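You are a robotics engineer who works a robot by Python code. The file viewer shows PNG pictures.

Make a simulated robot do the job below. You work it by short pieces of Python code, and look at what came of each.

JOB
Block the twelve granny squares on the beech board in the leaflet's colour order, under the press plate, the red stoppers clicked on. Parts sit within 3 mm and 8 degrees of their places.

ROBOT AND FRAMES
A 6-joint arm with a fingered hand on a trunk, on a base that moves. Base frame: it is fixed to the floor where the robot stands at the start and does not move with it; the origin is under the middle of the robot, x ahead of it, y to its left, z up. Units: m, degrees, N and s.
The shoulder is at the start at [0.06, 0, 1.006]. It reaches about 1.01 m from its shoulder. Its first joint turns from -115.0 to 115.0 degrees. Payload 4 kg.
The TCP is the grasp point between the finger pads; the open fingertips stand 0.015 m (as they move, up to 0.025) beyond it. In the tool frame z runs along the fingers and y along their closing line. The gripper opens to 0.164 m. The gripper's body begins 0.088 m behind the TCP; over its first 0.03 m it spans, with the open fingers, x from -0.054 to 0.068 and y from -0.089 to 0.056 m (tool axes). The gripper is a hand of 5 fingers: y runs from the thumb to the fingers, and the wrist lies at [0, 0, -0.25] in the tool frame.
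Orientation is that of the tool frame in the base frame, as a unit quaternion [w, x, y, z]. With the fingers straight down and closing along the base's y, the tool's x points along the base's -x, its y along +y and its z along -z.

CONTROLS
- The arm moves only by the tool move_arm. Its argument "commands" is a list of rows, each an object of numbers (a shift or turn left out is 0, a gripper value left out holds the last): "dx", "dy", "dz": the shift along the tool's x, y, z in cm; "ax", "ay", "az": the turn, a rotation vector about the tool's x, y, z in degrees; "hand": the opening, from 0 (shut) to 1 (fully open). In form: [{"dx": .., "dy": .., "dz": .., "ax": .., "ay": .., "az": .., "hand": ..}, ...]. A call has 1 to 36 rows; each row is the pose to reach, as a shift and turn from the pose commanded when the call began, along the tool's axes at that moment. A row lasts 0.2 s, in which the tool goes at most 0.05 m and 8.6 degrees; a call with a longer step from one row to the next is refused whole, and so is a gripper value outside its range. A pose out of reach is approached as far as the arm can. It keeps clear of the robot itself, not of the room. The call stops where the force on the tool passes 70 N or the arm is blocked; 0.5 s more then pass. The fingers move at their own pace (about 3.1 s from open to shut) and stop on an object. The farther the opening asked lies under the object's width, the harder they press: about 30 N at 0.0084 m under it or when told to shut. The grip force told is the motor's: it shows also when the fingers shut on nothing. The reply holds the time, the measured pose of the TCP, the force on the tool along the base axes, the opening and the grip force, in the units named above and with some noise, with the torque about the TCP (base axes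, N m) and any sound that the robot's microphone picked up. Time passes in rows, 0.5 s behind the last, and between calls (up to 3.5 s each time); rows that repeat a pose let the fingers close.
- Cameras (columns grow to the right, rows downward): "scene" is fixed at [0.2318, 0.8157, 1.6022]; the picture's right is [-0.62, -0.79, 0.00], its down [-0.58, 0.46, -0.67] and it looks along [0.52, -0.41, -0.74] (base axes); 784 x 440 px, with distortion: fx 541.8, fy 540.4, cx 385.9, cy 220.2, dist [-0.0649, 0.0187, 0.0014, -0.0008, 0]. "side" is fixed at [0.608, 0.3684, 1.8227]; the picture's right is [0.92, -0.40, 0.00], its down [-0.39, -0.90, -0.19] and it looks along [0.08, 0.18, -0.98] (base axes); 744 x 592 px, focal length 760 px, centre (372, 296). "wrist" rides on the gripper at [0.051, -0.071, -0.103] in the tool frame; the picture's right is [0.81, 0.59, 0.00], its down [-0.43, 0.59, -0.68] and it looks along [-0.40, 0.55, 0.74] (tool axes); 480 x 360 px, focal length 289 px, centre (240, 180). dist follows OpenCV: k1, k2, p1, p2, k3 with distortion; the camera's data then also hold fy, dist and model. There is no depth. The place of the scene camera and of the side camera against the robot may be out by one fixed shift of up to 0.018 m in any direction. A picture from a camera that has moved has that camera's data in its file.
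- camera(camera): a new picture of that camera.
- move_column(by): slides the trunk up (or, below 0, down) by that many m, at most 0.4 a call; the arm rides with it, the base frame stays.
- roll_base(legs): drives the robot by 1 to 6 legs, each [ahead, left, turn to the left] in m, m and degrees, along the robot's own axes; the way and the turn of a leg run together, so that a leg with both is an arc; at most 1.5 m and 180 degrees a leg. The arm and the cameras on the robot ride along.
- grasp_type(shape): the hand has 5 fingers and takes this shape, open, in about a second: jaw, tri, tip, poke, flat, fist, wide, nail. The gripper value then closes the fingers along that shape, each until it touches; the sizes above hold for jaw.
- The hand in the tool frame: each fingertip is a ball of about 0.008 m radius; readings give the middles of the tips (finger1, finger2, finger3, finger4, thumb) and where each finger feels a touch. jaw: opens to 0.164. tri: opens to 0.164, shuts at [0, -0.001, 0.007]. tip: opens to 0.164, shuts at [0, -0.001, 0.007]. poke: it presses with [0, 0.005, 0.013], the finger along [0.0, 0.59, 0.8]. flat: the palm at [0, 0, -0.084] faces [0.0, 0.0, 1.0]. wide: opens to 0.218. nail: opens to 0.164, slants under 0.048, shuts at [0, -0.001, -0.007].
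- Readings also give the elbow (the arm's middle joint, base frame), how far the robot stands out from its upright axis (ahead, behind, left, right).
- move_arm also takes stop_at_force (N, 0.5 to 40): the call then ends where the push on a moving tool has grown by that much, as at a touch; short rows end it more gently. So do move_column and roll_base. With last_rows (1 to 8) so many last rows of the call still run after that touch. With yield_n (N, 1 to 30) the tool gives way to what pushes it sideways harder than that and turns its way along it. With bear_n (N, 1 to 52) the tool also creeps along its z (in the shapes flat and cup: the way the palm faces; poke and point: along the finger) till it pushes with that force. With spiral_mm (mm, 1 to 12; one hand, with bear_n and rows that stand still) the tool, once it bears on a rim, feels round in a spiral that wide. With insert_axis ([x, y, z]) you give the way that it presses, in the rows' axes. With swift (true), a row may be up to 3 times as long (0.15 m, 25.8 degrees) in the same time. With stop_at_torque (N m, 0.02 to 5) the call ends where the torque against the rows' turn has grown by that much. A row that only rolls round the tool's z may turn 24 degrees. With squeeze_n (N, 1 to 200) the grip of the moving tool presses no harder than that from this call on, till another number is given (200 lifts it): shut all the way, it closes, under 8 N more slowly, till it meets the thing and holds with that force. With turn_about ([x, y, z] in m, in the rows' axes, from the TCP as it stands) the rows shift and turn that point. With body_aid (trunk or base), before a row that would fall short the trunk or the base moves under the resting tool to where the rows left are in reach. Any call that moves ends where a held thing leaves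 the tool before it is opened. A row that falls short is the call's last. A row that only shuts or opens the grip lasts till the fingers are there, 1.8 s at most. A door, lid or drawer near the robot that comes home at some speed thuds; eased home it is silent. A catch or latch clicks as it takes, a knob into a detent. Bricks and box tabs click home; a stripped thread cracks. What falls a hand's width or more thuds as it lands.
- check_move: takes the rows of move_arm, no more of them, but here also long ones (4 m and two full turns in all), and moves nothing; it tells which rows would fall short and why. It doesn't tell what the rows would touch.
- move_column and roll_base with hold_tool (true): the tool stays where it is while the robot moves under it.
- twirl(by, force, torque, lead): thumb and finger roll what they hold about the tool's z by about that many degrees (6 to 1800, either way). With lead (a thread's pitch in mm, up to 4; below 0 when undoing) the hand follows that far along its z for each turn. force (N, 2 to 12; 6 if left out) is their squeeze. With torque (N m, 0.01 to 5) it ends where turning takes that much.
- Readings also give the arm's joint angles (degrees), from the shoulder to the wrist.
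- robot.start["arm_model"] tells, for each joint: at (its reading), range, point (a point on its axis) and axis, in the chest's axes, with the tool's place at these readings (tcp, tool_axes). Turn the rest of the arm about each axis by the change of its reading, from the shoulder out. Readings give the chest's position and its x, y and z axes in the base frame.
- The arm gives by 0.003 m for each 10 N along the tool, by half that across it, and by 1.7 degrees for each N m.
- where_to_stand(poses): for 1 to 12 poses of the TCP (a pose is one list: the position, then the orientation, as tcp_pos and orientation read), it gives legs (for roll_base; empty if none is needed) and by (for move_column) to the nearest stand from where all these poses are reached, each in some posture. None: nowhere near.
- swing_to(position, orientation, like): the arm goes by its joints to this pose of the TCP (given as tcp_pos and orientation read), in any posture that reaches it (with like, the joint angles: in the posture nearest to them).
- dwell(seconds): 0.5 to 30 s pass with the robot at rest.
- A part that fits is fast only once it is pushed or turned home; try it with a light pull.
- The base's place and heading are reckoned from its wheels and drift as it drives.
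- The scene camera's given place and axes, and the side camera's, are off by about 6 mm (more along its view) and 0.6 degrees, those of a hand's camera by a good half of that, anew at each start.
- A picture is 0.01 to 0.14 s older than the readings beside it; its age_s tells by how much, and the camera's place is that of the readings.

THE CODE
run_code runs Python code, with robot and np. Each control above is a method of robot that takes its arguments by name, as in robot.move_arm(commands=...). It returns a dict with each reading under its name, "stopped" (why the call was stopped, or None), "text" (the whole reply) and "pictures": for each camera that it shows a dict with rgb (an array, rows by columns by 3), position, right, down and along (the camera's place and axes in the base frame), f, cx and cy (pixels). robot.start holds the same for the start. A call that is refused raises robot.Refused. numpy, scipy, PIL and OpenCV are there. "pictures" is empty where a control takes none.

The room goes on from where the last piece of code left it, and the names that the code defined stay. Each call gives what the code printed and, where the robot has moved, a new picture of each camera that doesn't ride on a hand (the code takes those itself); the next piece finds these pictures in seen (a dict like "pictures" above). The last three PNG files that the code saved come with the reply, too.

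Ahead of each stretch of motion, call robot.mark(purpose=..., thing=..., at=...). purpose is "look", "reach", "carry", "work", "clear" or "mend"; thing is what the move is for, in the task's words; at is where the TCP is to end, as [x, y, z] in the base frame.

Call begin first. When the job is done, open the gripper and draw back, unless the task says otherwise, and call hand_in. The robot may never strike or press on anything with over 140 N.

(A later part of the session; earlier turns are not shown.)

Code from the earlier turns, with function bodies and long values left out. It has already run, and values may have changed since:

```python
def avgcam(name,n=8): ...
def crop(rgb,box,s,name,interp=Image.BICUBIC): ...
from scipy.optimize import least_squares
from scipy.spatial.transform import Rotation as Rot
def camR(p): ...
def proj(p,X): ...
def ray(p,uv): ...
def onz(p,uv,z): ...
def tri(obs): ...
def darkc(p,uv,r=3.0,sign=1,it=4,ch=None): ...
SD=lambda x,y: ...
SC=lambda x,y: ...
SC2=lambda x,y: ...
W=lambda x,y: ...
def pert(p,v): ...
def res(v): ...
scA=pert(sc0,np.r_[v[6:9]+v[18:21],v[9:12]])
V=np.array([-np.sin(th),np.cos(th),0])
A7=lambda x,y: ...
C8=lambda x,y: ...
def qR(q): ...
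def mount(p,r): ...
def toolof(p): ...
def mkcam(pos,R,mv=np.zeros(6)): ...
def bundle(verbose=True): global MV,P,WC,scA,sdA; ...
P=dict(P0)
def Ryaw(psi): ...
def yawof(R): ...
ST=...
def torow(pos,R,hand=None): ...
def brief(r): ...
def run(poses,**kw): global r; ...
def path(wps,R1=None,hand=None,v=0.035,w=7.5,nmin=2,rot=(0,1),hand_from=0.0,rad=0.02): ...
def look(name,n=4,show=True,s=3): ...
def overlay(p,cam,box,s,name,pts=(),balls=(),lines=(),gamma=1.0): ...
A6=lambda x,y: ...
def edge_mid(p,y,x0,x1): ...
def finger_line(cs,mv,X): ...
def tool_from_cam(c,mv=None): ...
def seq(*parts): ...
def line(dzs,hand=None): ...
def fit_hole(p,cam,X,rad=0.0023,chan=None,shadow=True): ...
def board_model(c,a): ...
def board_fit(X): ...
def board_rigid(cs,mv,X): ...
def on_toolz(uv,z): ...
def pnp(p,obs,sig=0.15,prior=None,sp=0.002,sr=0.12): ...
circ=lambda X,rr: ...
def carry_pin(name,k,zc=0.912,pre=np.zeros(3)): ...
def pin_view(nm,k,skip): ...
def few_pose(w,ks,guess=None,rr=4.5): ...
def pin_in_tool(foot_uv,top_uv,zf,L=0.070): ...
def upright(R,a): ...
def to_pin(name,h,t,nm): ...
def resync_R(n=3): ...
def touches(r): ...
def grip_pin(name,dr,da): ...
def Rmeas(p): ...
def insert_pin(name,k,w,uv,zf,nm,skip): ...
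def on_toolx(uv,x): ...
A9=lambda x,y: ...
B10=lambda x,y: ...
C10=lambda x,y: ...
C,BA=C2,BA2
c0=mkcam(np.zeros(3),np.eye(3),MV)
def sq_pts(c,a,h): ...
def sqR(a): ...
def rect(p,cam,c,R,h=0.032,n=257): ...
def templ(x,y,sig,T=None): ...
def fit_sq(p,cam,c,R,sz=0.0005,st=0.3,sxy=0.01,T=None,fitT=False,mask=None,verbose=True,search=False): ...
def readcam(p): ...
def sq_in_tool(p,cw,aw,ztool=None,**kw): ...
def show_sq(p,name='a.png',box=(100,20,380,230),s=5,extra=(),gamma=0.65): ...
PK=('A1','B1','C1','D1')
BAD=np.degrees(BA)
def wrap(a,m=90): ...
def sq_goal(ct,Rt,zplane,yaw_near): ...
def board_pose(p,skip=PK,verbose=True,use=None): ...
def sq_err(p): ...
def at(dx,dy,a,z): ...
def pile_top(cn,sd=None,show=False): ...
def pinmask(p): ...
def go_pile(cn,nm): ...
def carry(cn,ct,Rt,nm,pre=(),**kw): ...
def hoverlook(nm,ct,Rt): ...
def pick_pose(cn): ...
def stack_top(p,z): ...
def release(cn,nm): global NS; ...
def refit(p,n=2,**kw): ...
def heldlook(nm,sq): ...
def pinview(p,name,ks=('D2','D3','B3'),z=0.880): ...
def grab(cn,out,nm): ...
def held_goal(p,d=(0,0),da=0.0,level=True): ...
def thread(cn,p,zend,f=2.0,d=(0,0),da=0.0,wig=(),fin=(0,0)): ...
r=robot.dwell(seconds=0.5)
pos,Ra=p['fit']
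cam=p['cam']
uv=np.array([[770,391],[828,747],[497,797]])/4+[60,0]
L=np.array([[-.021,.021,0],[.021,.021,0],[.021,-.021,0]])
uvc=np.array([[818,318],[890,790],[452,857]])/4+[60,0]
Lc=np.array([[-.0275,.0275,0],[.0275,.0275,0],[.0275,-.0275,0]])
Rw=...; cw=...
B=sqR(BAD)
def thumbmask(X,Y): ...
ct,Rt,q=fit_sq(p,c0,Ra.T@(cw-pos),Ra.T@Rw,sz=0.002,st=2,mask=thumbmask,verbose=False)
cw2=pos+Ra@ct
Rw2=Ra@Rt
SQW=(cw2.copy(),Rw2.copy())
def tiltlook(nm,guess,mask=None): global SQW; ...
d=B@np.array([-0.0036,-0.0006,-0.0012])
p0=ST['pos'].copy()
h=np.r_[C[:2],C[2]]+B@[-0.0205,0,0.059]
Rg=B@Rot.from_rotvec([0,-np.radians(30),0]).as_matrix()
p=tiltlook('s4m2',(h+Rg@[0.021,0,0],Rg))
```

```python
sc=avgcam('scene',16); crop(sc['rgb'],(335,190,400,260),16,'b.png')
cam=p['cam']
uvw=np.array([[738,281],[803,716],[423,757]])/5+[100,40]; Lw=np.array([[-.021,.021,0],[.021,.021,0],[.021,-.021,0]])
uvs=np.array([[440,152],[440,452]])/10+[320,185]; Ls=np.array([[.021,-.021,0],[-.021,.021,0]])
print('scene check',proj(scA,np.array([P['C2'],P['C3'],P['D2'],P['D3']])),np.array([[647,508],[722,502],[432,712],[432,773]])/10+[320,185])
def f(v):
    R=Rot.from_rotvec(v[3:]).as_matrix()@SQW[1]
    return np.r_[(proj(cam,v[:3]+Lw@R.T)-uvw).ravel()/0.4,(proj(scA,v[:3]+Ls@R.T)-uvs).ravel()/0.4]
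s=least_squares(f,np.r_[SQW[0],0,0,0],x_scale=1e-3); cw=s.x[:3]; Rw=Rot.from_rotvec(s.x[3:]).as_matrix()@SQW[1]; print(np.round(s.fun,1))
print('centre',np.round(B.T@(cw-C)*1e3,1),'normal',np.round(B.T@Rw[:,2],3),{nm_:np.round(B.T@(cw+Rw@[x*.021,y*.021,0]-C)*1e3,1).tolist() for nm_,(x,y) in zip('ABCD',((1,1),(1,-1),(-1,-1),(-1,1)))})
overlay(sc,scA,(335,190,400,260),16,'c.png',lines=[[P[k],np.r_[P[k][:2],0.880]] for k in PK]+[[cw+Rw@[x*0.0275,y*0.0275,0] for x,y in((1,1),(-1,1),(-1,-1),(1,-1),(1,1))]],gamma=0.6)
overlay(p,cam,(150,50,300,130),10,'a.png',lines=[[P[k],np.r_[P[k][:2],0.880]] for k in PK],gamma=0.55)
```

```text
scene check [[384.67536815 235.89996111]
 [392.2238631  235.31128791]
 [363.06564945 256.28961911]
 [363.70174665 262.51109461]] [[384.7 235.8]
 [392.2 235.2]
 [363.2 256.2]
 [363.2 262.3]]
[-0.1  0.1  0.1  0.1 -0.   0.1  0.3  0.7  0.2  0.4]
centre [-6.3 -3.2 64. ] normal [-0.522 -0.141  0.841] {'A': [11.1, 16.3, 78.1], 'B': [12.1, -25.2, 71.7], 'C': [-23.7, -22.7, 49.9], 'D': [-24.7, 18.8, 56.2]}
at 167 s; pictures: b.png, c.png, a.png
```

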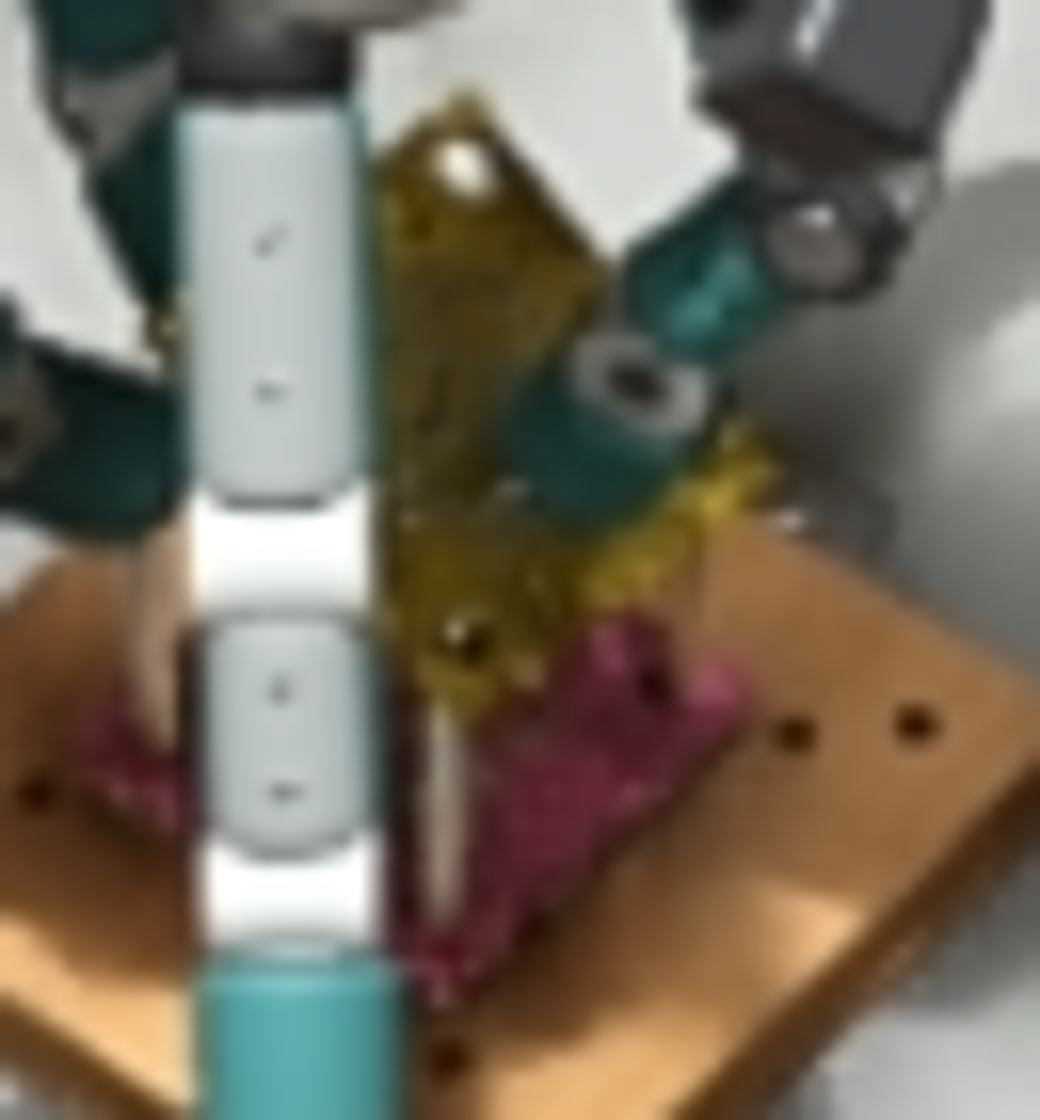

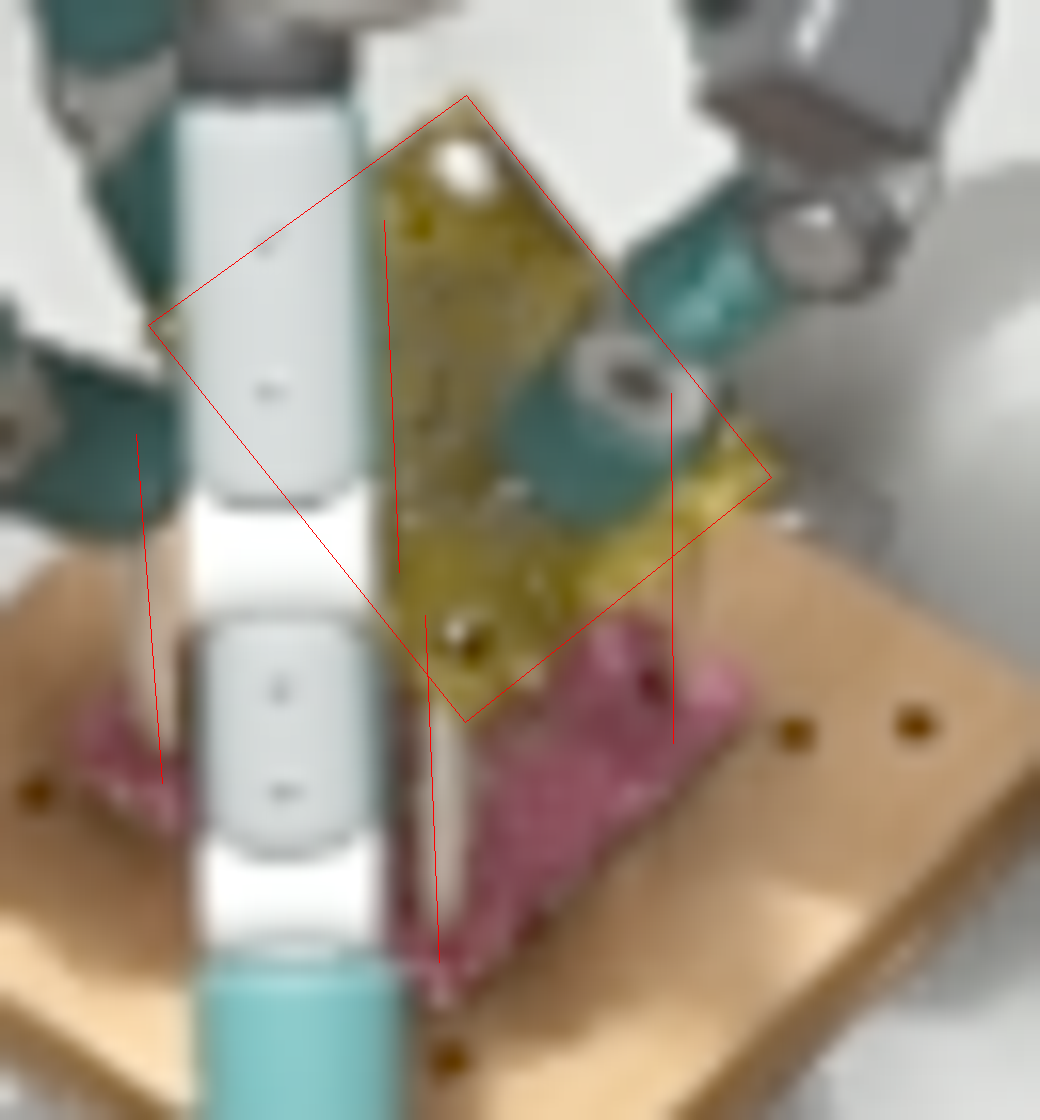

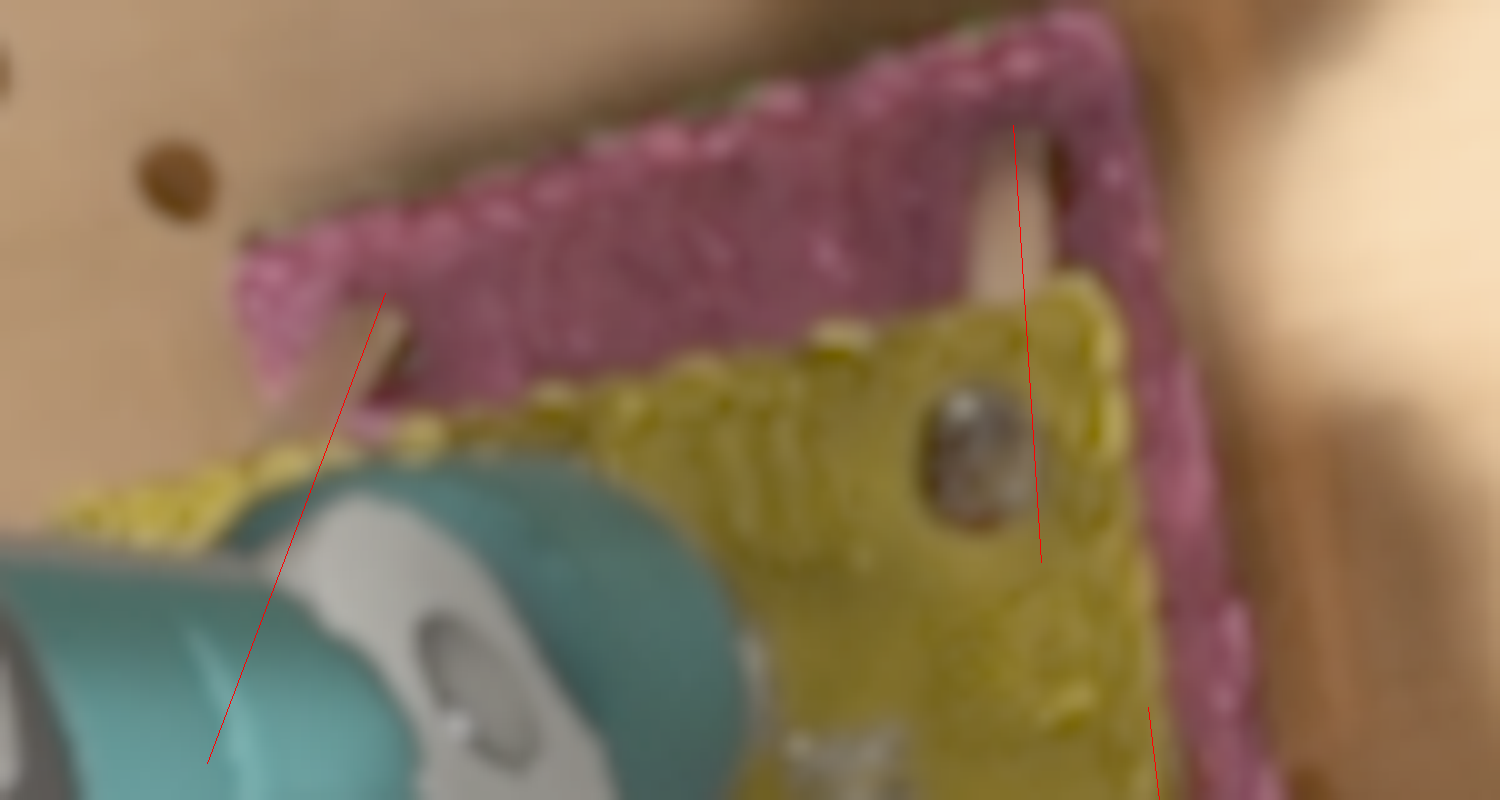

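```python
d=B@np.array([0.0005,-0.001,-0.003]); p0=ST['pos'].copy()
robot.mark(purpose='mend',thing='yellow granny square',at=[float(x) for x in p0+d])
run([(p0+d*0.5,ST['R'],0.235),(p0+d,ST['R'],0.26)]+[(p0+d,ST['R'],h) for h in (0.29,0.33,0.45)])
h=np.r_[C[:2],C[2]]+B@[-0.0235,-0.002,0.050]; Rg=B@Rot.from_rotvec([0,-np.radians(15),0]).as_matrix()
p=tiltlook('s4m3',(h+Rg@[0.021,0,0],Rg))
```

```text
t 169.8 pos [0.7495, 0.4571, 0.8933] err [-0.1 -1.5  0.3] [ 0.32 -0.14  0.17] F [0.6, 0.2, -1.0] T [-0.02, 0.01, -0.02] w 0.073 ff 0.0 stop None
   > mean force: [-0.21, -0.01, 0.05]
   > joints allow a turn about the tool's z of: [170.0, -170.0]
s4m3 cam-derived tool - cmd mm [-0.12 -0.57  0.77] deg [ 0.18 -0.19  0.13]
board pnp rms 0.07 tool [0.74966 0.45734 0.89391] -cmd [ 0.1  -1.23  0.92] -read [ 0.19 -0.21  0.38] rot [ 0.25 -0.17  0.18] ['A3', 'D3']
centre [-66.4  18.9 176.7] normal [-0.152  0.596  0.789] tilt 37.9 misfit 0.62
{'A': [-70.6, 41.9, 158.5], 'B': [-37.3, 25.0, 177.7], 'C': [-62.1, -4.2, 195.0], 'D': [-95.4, 12.7, 175.8]}
f2 [25.4 44.5 66.5] in square [117.3 -12.1 -85.6]
f3 [44.9 -4.7 65.9] in square [  94.8  -47.1 -118.3]
th [-41.   -9.3  69.2] in square [  39.6   17.6 -105.4]
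at 170 s; pictures: scene, side, a.png, b.png
```

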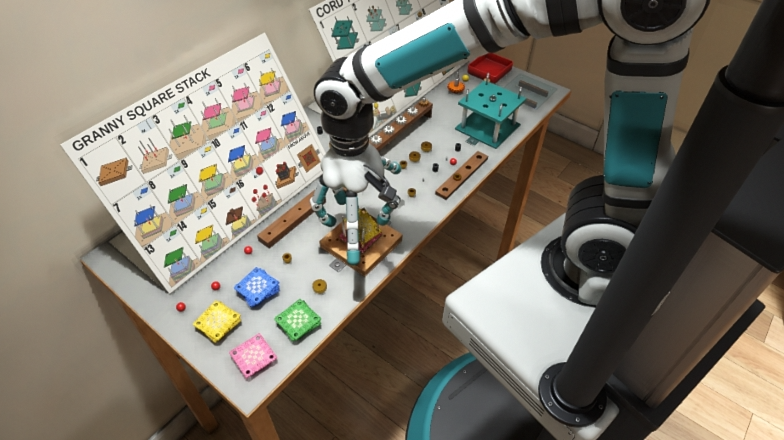

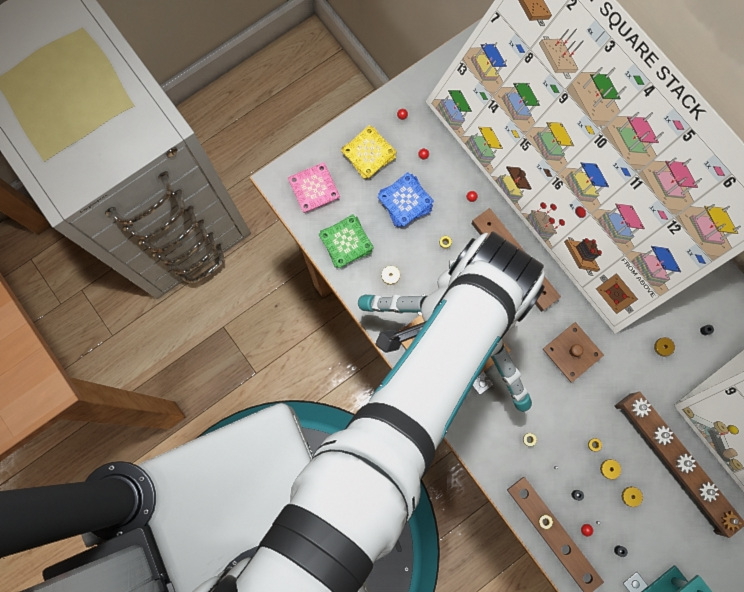

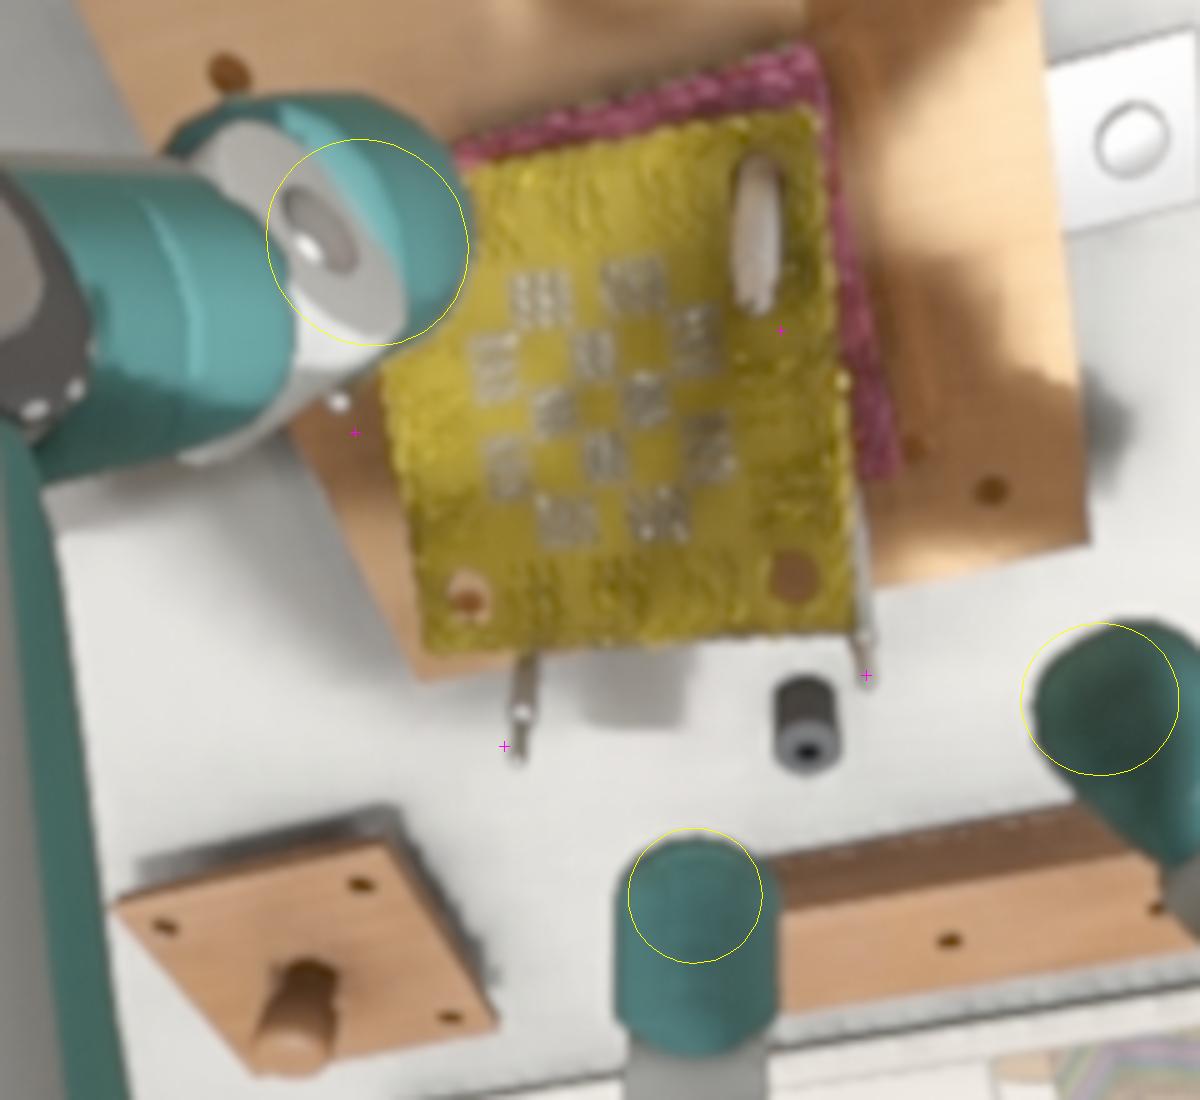

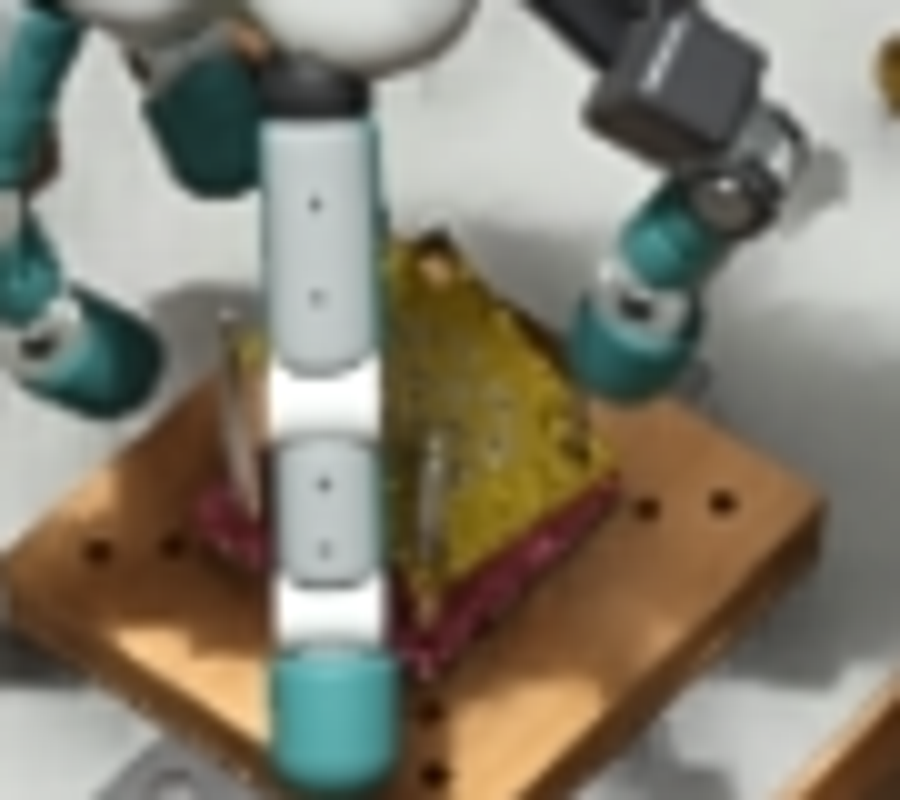

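```python
cam=p['cam']; pos,Ra=p['fit']
uvw=np.array([[757,172],[793,577],[469,597]])/5+[100,40]
Rg=B@Rot.from_rotvec([0,-np.radians(28),0]).as_matrix()
def f(v):
    R=Rot.from_rotvec(v[3:]).as_matrix()@Rg
    return np.r_[((proj(cam,v[:3]+Lw@R.T)-uvw)*[[0.4],[1],[1]]).ravel()/0.4,(proj(scA,v[:3]+Ls[:1]@R.T)-(np.array([[436,266]])/10+[320,185])).ravel()/0.4]
s=least_squares(f,np.r_[C+[0,0,0.035],0,0,0],x_scale=1e-3); cw=s.x[:3]; Rw=Rot.from_rotvec(s.x[3:]).as_matrix()@Rg; print(np.round(s.fun,1))
def rep(cw,Rw): print('centre',np.round(B.T@(cw-C)*1e3,1),'normal',np.round(B.T@Rw[:,2],3),'x',np.round(B.T@Rw[:,0],3),'tilt',round(np.degrees(np.arccos(Rw[2,2])),1),{nm_:np.round(B.T@(cw+Rw@[x*.021,y*.021,0]-C)*1e3,1).tolist() for nm_,(x,y) in zip('ABCD',((1,1),(1,-1),(-1,-1),(-1,1)))})
rep(cw,Rw)
m=lambda X,Y:(np.hypot(X-172,Y-88)>26)&~((np.abs(X-251)<7)&(Y<105))
ct,Rt,q=fit_sq(p,c0,Ra.T@(cw-pos),Ra.T@Rw,sz=0.002,st=1.5,mask=m,verbose=False); p['sq']=(ct,Rt); rep(pos+Ra@ct,Ra@Rt); print(q)
SQW=((cw+pos+Ra@ct)/2,Rot.from_matrix([Rw,Ra@Rt]).mean().as_matrix()); rep(*SQW)
show_sq(p,'a.png',box=(140,40,300,200),s=8,extra=[Ra.T@(np.r_[P[k][:2],0.880]-pos) for k in PK],gamma=0.6)
for k,uv in zip(PK,([867,686],[517,760],[338,402],[753,312])):
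    X=onz(cam,np.array(uv)/5+[100,40],0.8795); print(k,np.round(B.T@(X-P[k])*1e3,1))
```

```text
[-0.1  0.3 -0.  -0.1  0.3  0.3  1.3  0.6]
centre [-6.6 -2.1 37.6] normal [-0.524 -0.289  0.802] x [ 0.85  -0.117  0.513] tilt 36.7 {'A': [10.2, 15.4, 54.8], 'B': [12.4, -24.5, 41.9], 'C': [-23.3, -19.6, 20.4], 'D': [-25.6, 20.3, 33.2]}
centre [-4.6 -2.8 35.1] normal [-0.489 -0.249  0.836] x [ 0.872 -0.117  0.475] tilt 33.3 {'A': [13.2, 14.9, 50.9], 'B': [14.1, -25.4, 39.3], 'C': [-22.5, -20.5, 19.4], 'D': [-23.4, 19.8, 30.9]}
0.27800181399107254
centre [-5.6 -2.4 36.3] normal [-0.507 -0.269  0.819] x [ 0.861 -0.117  0.494] tilt 35.0 {'A': [11.7, 15.2, 52.8], 'B': [13.3, -25.0, 40.6], 'C': [-22.9, -20.1, 19.9], 'D': [-24.5, 20.1, 32.1]}
A1 [ 1.8 -0.3 60.1]
B1 [ 2.7  0.5 60.1]
C1 [-3.2 -0.5 60.1]
D1 [-2.2 -2.2 60.1]
at 170 s; pictures: a.png
```

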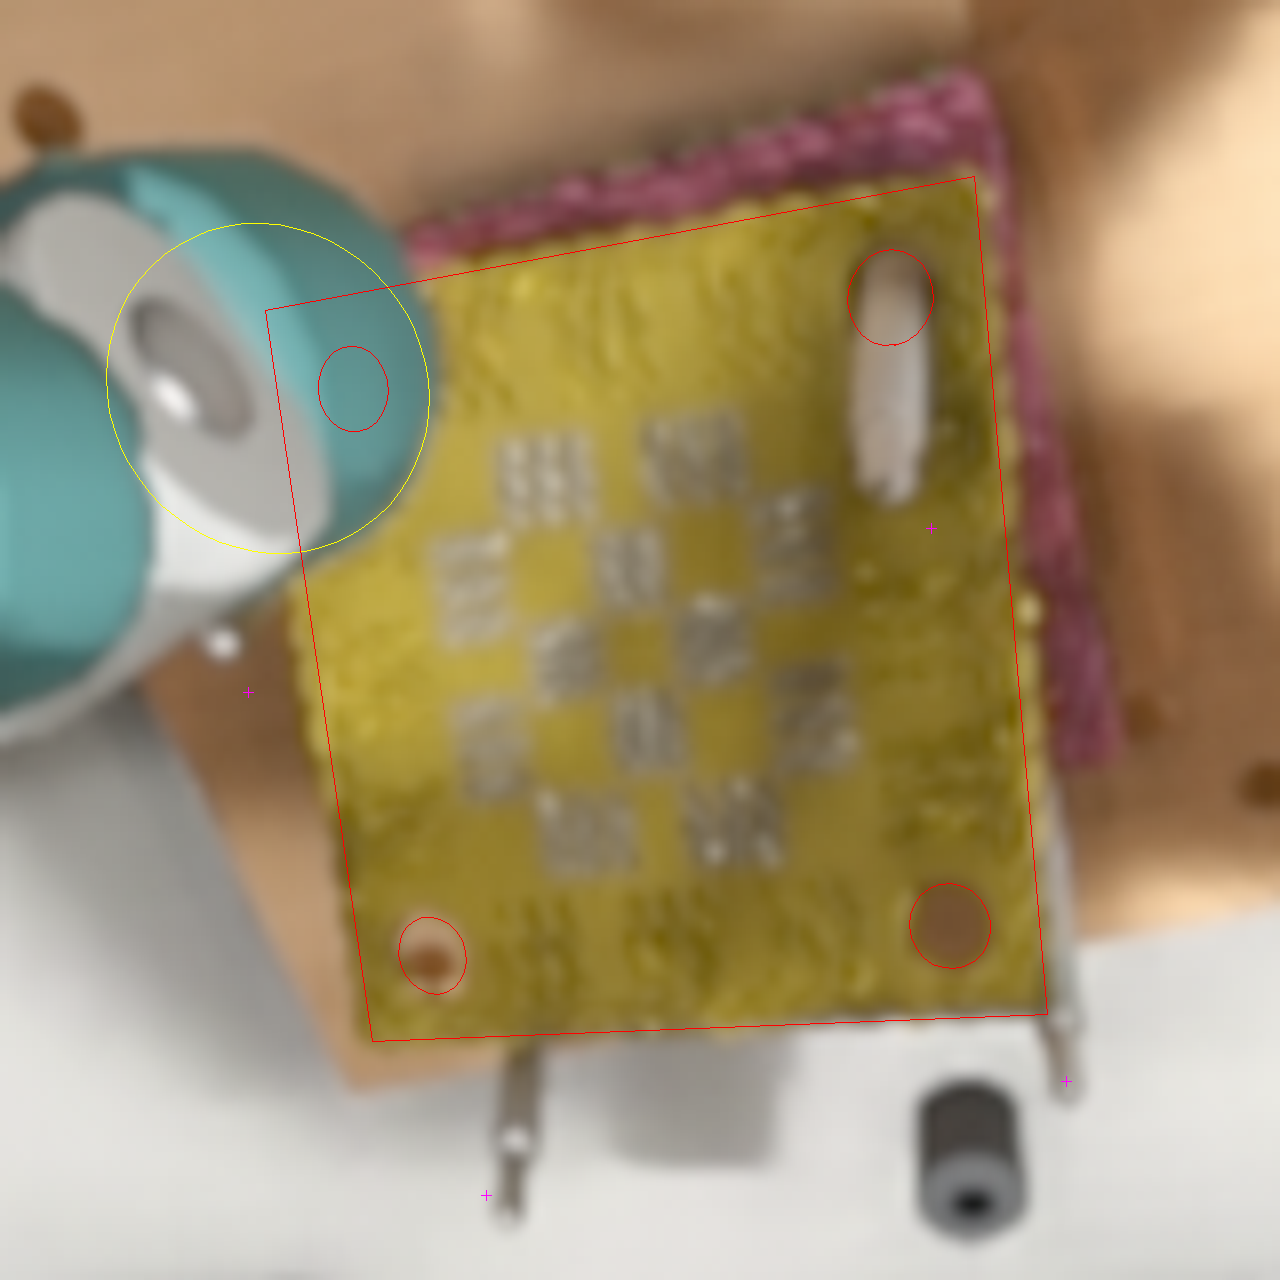

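```python
cw,Rw=SQW
RT19=Ryaw(19).T@sqR(0)      # square's axes in the tool frame
def tool_for(cw,Rw,ct,Rt): R=Rw@Rt.T; return cw-R@ct,R
ct_m=-RT19@np.array([-0.0006,0.0118,0])+[0,0,0.0069]; print(np.round(ct_m*1e3,1))
gA,RA=tool_for(cw,Rw,ct_m,RT19); OFFM=np.array([0.0001,-0.0012,0.0009])
ps=path([gA-OFFM+[0,0,0.008]+B@[0.002,0,0],gA-OFFM],RA,0.45,v=0.012,w=5,rot=(0,0.85),rad=0.01)
print(len(ps)); print(robot.check_move(commands=[torow(*q) for q in ps])['text'])
tips={'A':(22.8,20.7),'B':(23.7,-20.5),'C':(-24.2,-21.5),'D':(-23.2,18.8)}
ft=np.array(r['fingertips'])
for q in ps:
    o=[]
    for t in ft:
        X=B.T@(q[0]+OFFM+q[1]@t-C)*1e3; o.append(np.round(X).astype(int).tolist())
    dm=[min(np.linalg.norm([X[0]-a,X[1]-b,max(0,X[2]-60.6)]) for a,b in tips.values()) for X in o]
    print(o,np.round(dm[1:3]+dm[4:]))
```

```text
[-11.4  -3.3   6.9]
12
would fall short: row 8, 9, 10, 11, 12 (row 8: joint 3 at its end (1 is at the shoulder); short by 0.003 m and 4.0 degrees; the last pose is in reach with the trunk moved by 0.25 m; with body_aid the robot looks for a place from which the rows are in reach)
fingertips at the last pose, as now bent (base frame): [[0.651, 0.532, 0.863], [0.754, 0.494, 0.882], [0.781, 0.45, 0.876], [0.765, 0.343, 0.839], [0.708, 0.441, 0.833]]
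[[-71, 97, 84], [25, 44, 66], [44, -5, 66], [7, -111, 83], [-41, -9, 67]] [24. 26. 22.]
[[-71, 97, 81], [25, 44, 66], [44, -5, 65], [5, -111, 78], [-42, -8, 63]] [24. 26. 22.]
[[-72, 97, 78], [24, 44, 66], [43, -5, 65], [3, -112, 73], [-43, -8, 57]] [24. 25. 23.]
[[-73, 97, 73], [23, 44, 67], [42, -5, 65], [0, -112, 66], [-43, -7, 51]] [24. 24. 24.]
[[-74, 98, 69], [22, 44, 67], [40, -6, 64], [-2, -112, 59], [-44, -6, 45]] [24. 22. 25.]
[[-75, 99, 64], [21, 43, 67], [38, -6, 64], [-4, -111, 51], [-44, -5, 38]] [23. 21. 26.]
[[-76, 99, 59], [19, 43, 67], [36, -7, 63], [-6, -111, 43], [-44, -3, 32]] [24. 18. 27.]
[[-76, 100, 55], [17, 42, 67], [34, -8, 63], [-7, -110, 35], [-43, -2, 26]] [23. 16. 27.]
[[-76, 100, 51], [16, 41, 67], [33, -8, 62], [-8, -109, 28], [-42, 0, 20]] [22. 16. 27.]
[[-77, 101, 48], [15, 41, 66], [31, -9, 60], [-9, -109, 24], [-42, 0, 17]] [22. 14. 27.]
[[-77, 101, 46], [14, 41, 64], [31, -9, 58], [-9, -109, 22], [-43, 0, 15]] [22. 14. 27.]
[[-78, 101, 44], [14, 41, 63], [31, -9, 57], [-9, -109, 21], [-43, 0, 14]] [22. 14. 27.]
at 170 s; pictures: scene, side
```

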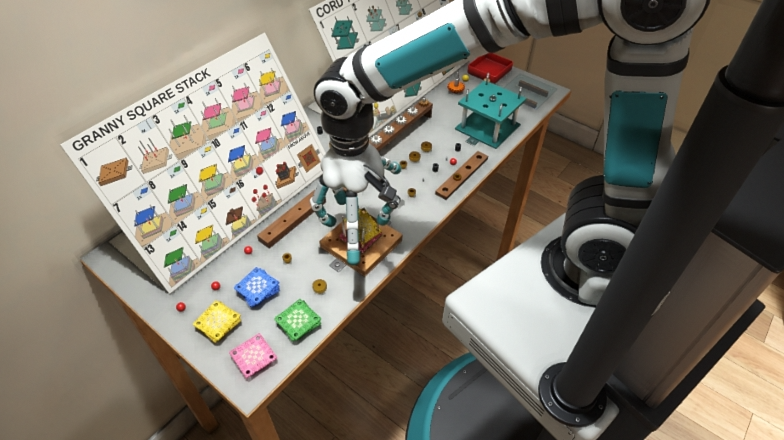

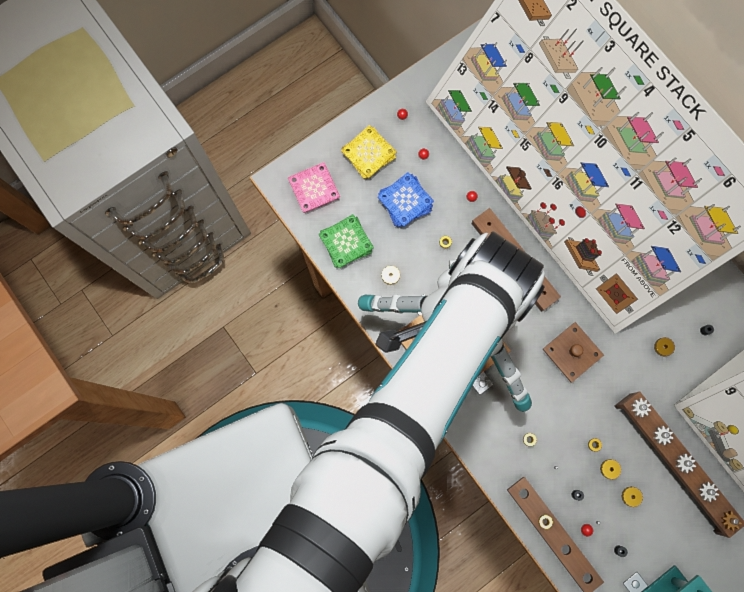

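```python
am=robot.start['arm_model']; print(am)
```

```text
{'at': [-33.13, 3.72, 0.0, 96.36, 0.02, 79.9, -56.88], 'range': [[-112.0, 112.0], [-18.0, 155.0], [0.0, 0.0], [2.0, 147.0], [-164.0, 164.0], [-81.0, 81.0], [-172.0, 172.0]], 'point': [[0.0593, -0.0014, -0.0996], [0.0592, -0.0016, 0.0004], [0.0649, 0.002, 0.106], [0.1107, 0.0316, 0.35], [0.2231, 0.1049, 0.3659], [0.4497, 0.2529, 0.3181], [0.4498, 0.253, 0.2481]], 'axis': [[0.0008, 0.0016, -1.0], [-0.5465, 0.8375, 0.0009], [0.0, 0.0, 0.0], [-0.5465, 0.8375, 0.0009], [0.8247, 0.5383, -0.1737], [-0.5464, 0.8375, 0.0013], [0.0008, 0.002, -1.0]], 'slides': [False, False, False, False, False, False, False], 'tcp': [0.4499, 0.2534, 0.0681], 'tool_axes': [[-1.0, 0.0, -0.0008], [0.0, 1.0, 0.002], [0.0008, 0.002, -1.0]]}
at 170 s; pictures: none, as the robot has not moved
```

```python
def fk(q,cz=0.0):
    X=np.array(am['tcp']); R=np.array(am['tool_axes']).T; pts=[np.array(x,float) for x in am['point']]
    for i in range(6,-1,-1):
        if i==2: continue
        Q=Rot.from_rotvec(np.radians(q[i]-am['at'][i])*np.array(am['axis'][i])).as_matrix(); o=np.array(am['point'][i])
        X=o+Q@(X-o); R=Q@R
        for j in range(i+1,7): pts[j]=o+Q@(pts[j]-o)
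    A=np.array(r['chest axes']).T; c=np.array(r['chest position'])+[0,0,cz]
    return c+A@X,A@R,[c+A@x for x in pts]
def ik(pos,R,cz,q0):
    def f(v):
        X,Rr,_=fk(np.insert(v,2,0),cz); return np.r_[(X-pos)*1e3,np.degrees(Rot.from_matrix(Rr@R.T).as_rotvec())]
    s=least_squares(f,np.delete(q0,2)); return np.insert(s.x,2,0),np.abs(s.fun).max()
q0=np.array(r['joint angles']); print(q0,fk(q0)[0],r['tcp_pos'])
for cz in (0,-0.1,-0.14,-0.18,-0.22,0.25,0.3):
    q,e=ik(gA,RA,cz,q0); q1,e1=ik(ST['pos'],ST['R'],cz,q0); print(cz,np.round(q,1),round(e,2),'elbow',np.round(fk(q,cz)[2][3],2),'| now',np.round(q1,1))
```

```text
[-32.    2.8   0.  124.2   1.2  55.4  -2.5] [0.74794565 0.45668602 0.89404951] [0.7495, 0.4571, 0.8933]
0 [-28.8 -13.6   0.  154.3  54.6   8.3 -52.6] 0.0 elbow [0.38 0.22 1.36] | now [-32.2   3.5   0.  123.6   1.   55.6  -1.9]
-0.1 [-28.8 -27.6   0.  147.4  15.2  26.6 -12. ] 0.0 elbow [0.31 0.18 1.24] | now [-32.2  -3.5   0.  115.8   0.9  70.4  -1.7]
-0.14 [-28.8 -30.8   0.  143.4  12.3  33.6  -8.6] 0.0 elbow [0.29 0.17 1.19] | now [-32.2  -5.1   0.  111.6   0.8  76.2  -1.6]
-0.18 [-28.8 -32.8   0.  138.8  10.6  40.1  -6.4] 0.0 elbow [0.28 0.17 1.14] | now [-32.2  -6.    0.  106.9   0.8  81.9  -1.5]
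-0.22 [-28.8 -33.8   0.  133.7   9.4  46.1  -4.9] 0.0 elbow [0.28 0.17 1.1 ] | now [-32.2  -6.3   0.  101.5   0.8  87.5  -1.4]
0.25 [-28.8  45.8   0.  145.2  -9.5 -45.8   8.3] 0.0 elbow [0.66 0.38 1.47] | now [-32.2  36.8   0.  124.9   2.3  20.9  -3.5]
0.3 [-28.8  56.4   0.  139.7  -8.8 -50.8   7.3] 0.0 elbow [0.69 0.4  1.47] | now [-32.2  45.    0.  122.    3.   15.8  -4.3]
at 170 s; pictures: none, as the robot has not moved
```

```python
for cz in (0,-0.03,-0.06):
    for th in (24,27,30):
        Rg=B@Rot.from_rotvec([0,-np.radians(th),0]).as_matrix(); g_,R_=tool_for(C+B@[-0.004,0,0.030],Rg,ct_m,RT19)
        q,e=ik(g_,R_,cz,q0); print(cz,th,np.round(q,1))
for cz in (0.25,0.27,0.29):
    q,e=ik(gA,RA,cz,np.array([-28,45,0,145,-9,-45,8.])); q1,e1=ik(ST['pos'],ST['R'],cz,q0); print(cz,np.round(q,1),np.round(q1,1))
print(robot.start['text'][:1500] if 'text' in robot.start else robot.start.keys())
```

```text
0 24 [-40.9  -6.8   0.  145.2 -29.6  22.9  34.7]
0 27 [-42.   -7.7   0.  147.2 -38.8  20.8  44.5]
0 30 [-43.3  -8.3   0.  149.1 -49.9  19.4  56.4]
-0.03 24 [-40.9 -11.1   0.  143.7 -24.1  28.   28.7]
-0.03 27 [-42.  -12.1   0.  145.7 -30.9  25.7  35.9]
-0.03 30 [-43.3 -13.    0.  147.7 -39.   23.8  44.6]
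-0.06 24 [-40.9 -14.7   0.  141.8 -20.5  33.2  24.5]
-0.06 27 [-42.  -15.9   0.  143.8 -25.8  30.8  30.1]
-0.06 30 [-43.2 -17.1   0.  145.8 -32.   28.6  36.9]
0.25 [-28.8  45.8   0.  145.2  -9.5 -45.8   8.3] [-32.2  36.8   0.  124.9   2.3  20.9  -3.5]
0.27 [-28.8  50.1   0.  143.1  -9.1 -48.    7.8] [-32.2  40.1   0.  123.9   2.5  18.8  -3.8]
0.29 [-28.8  54.3   0.  140.8  -8.9 -49.9   7.4] [-32.2  43.3   0.  122.7   2.8  16.7  -4.1]
time: 0.0
tcp_pos: [0.4518, 0.2572, 1.0715]
orientation: [0.0, 0.0, 1.0, -0.001]
force: [0.2, -0.3, 0.1]
torque: [0.02, -0.01, -0.06]
width: 0.1641
finger_force: 0.1
shape: jaw
fingertips: [[0.0848, -0.0282, 0.0066], [0.053, 0.0734, 0.0074], [-0.0528, 0.0727, 0.0071], [-0.0853, -0.0285, 0.007], [-0.0001, -0.0895, 0.0066]]
joint angles: [-33.1, 3.7, 0.0, 96.4, 0.0, 79.9, -56.9]
elbow: [0.1145, 0.0344, 1.3556]
trunk travel left (down, up): [-0.534, 0.456]
robot x, y, heading: [0.0005, 0.0011, 0.1]
stands out: [0.548, 0.308, 0.342, 0.308]
chest position: [-0.0002, 0.0013, 1.006]
chest axes: [[1.0, 0.0, -0.0008], [0.0, 1.0, -0.0016], [0.0008, 0.0016, 1.0]]
at 170 s; pictures: none, as the robot has not moved
```

```python
robot.mark(purpose='mend',thing='yellow granny square',at=[float(x) for x in ST['pos']])
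r=robot.move_column(by=0.27,hold_tool=True); print(r['text'])
p=look('s4m4',n=5,show=False); readcam(p); board_pose(p); crop(p['rgb'],(100,20,360,260),4,'a.png')
```

```text
time: 174.3
tcp_pos: [0.7496, 0.4588, 0.8934]
orientation: [-0.018, 0.47, 0.882, -0.014]
force: [0.0, -0.4, 0.6]
torque: [0.02, 0.01, -0.02]
width: 0.0731
finger_force: 0.0
shape: tip
fingertips: [[0.1095, -0.0358, -0.0084], [0.0266, 0.0357, 0.007], [-0.0263, 0.0362, 0.0066], [-0.1123, -0.0364, -0.0111], [0.0003, -0.0456, 0.0072]]
joint angles: [-31.8, 39.3, 0.0, 124.8, 3.2, 18.3, -5.0]
elbow: [0.634, 0.3781, 1.5215]
trunk travel left (down, up): [-0.804, 0.186]
robot x, y, heading: [0.3587, 0.2457, 0.2]
stands out: [0.474, 0.322, 0.308, 0.308]
chest position: [0.3604, 0.2474, 1.2734]
chest axes: [[1.0, 0.0029, -0.0012], [-0.0029, 1.0, -0.0018], [0.0012, 0.0018, 1.0]]
s4m4 cam-derived tool - cmd mm [ 1.75 -1.94  1.12] deg [ 0.21 -0.22  0.11]
too few holes
at 174 s; pictures: scene, side, a.png
```

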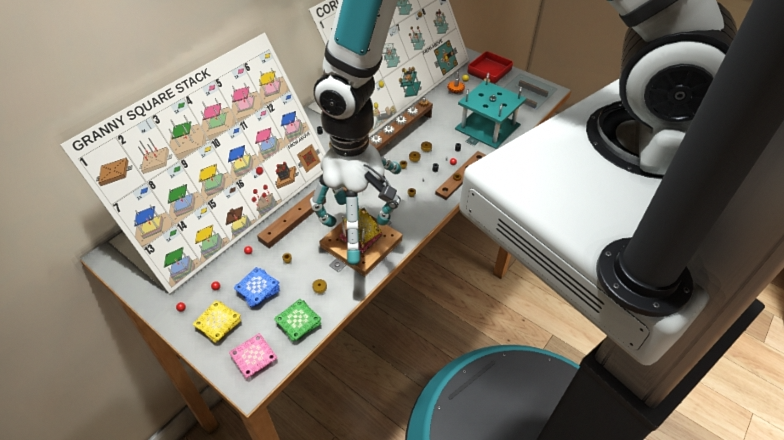

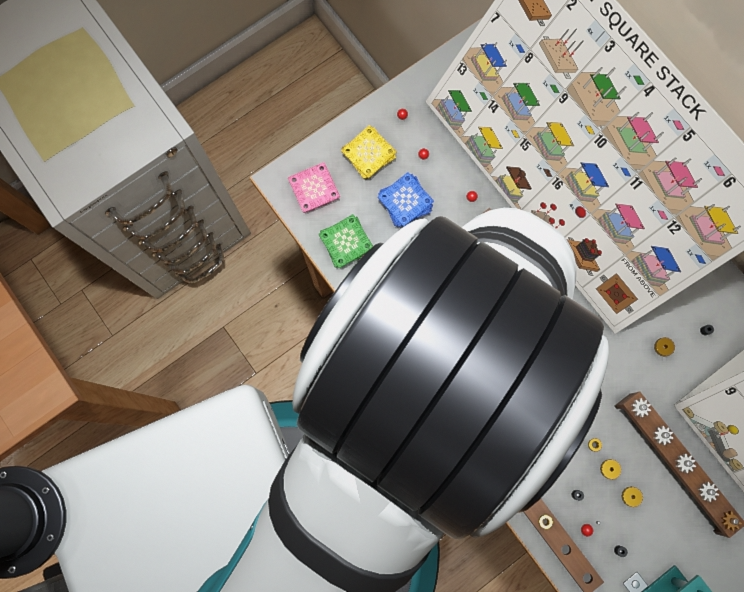

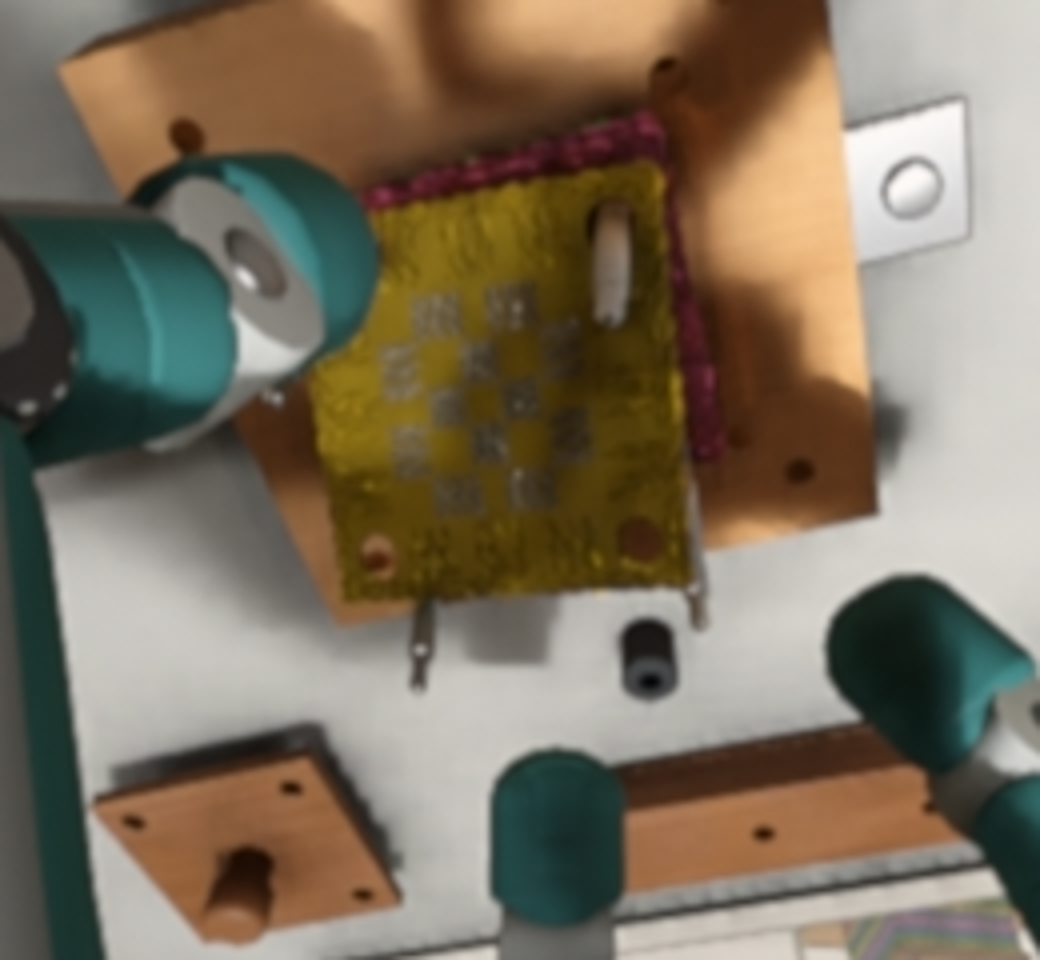

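```python
SH=np.array(r['chest position'])+np.array(r['chest axes']).T@am['point'][1]
CZ=np.array(r['chest axes'])[2]
def armframe(pos):
    er=pos-SH; er-=CZ*(er@CZ); er/=np.linalg.norm(er); return np.array([er,np.cross(CZ,er),CZ]).T
def split(pos,R):
    A=armframe(pos); up=A.T@(-R[:,2]); ax=np.cross([0,0,1],up); s=np.linalg.norm(ax); rv=ax/(s+1e-12)*np.arcsin(s)
    R0=Rot.from_rotvec(-rv).as_matrix()@A.T@R
    return -np.degrees(rv[1]),np.degrees(rv[0]),yawof(R0)
def join(pos,a,b,psi): return armframe(pos)@Rot.from_rotvec(np.radians([b,-a,0])).as_matrix()@Ryaw(psi)
s0=split(ST['pos'],ST['R']); s1=split(gA,RA); print(np.round(s0,2),np.round(s1,2))
ps0=path([gA-OFFM+[0,0,0.008]+B@[0.002,0,0],gA-OFFM],RA,0.45,v=0.012,w=4.2,rot=(0,0.85),rad=0.01)
ps=[]; q=np.array(r['joint angles'])
for pos_,R_,h in ps0:
    a,b,psi=split(pos_,R_); b=np.interp(a,[s0[0],2,18,s1[0]],[s0[1],0,0,s1[1]])
    ps.append((pos_,join(pos_,a,b,psi),h)); q,e=ik(pos_,ps[-1][1],0,q); print(round(a,1),round(b,1),np.round(q,1),round(e,2))
print(robot.check_move(commands=[torow(*q) for q in ps])['text'])
```

```text
[-2.58  0.88  0.88] [34.81  4.61 -3.99]
-1.1 0.6 [-32.3  39.3   0.  125.5   1.9  16.4  -2.9] 0.0
1.2 0.2 [-32.6  38.9   0.  127.2   0.5  12.8  -1. ] 0.0
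4.1 0.0 [-32.8  38.6   0.  129.3  -0.3   8.1   0.3] 0.0
7.5 0.0 [-32.8  38.4   0.  131.7  -1.    2.6   1.4] 0.0
11.2 0.0 [-32.9  38.5   0.  134.1   0.6  -3.8   0.3] 0.0
15.2 0.0 [-32.9  39.1   0.  136.5   0.2 -10.8   1.2] 0.0
19.4 0.4 [-32.7  40.2   0.  138.8  -1.4 -18.2   3.1] 0.0
23.5 1.5 [-31.8  41.8   0.  140.6  -4.5 -25.9   5.7] 0.0
27.6 2.6 [-30.8  43.9   0.  142.1  -6.5 -33.5   7. ] 0.0
31.3 3.7 [-29.8  46.3   0.  143.1  -8.  -40.8   7.7] 0.0
34.7 4.6 [-28.8  48.9   0.  143.7  -9.3 -47.3   8. ] 0.0
34.8 4.6 [-28.8  49.4   0.  143.6  -9.3 -47.8   8. ] 0.0
34.8 4.6 [-28.8  49.7   0.  143.4  -9.3 -48.    7.9] 0.0
34.8 4.6 [-28.8  50.    0.  143.3  -9.3 -48.1   7.9] 0.0
every row is in reach
fingertips at the last pose, as now bent (base frame): [[0.651, 0.531, 0.863], [0.754, 0.493, 0.882], [0.782, 0.449, 0.875], [0.765, 0.342, 0.838], [0.709, 0.441, 0.833]]
at 174 s; pictures: scene, side
```

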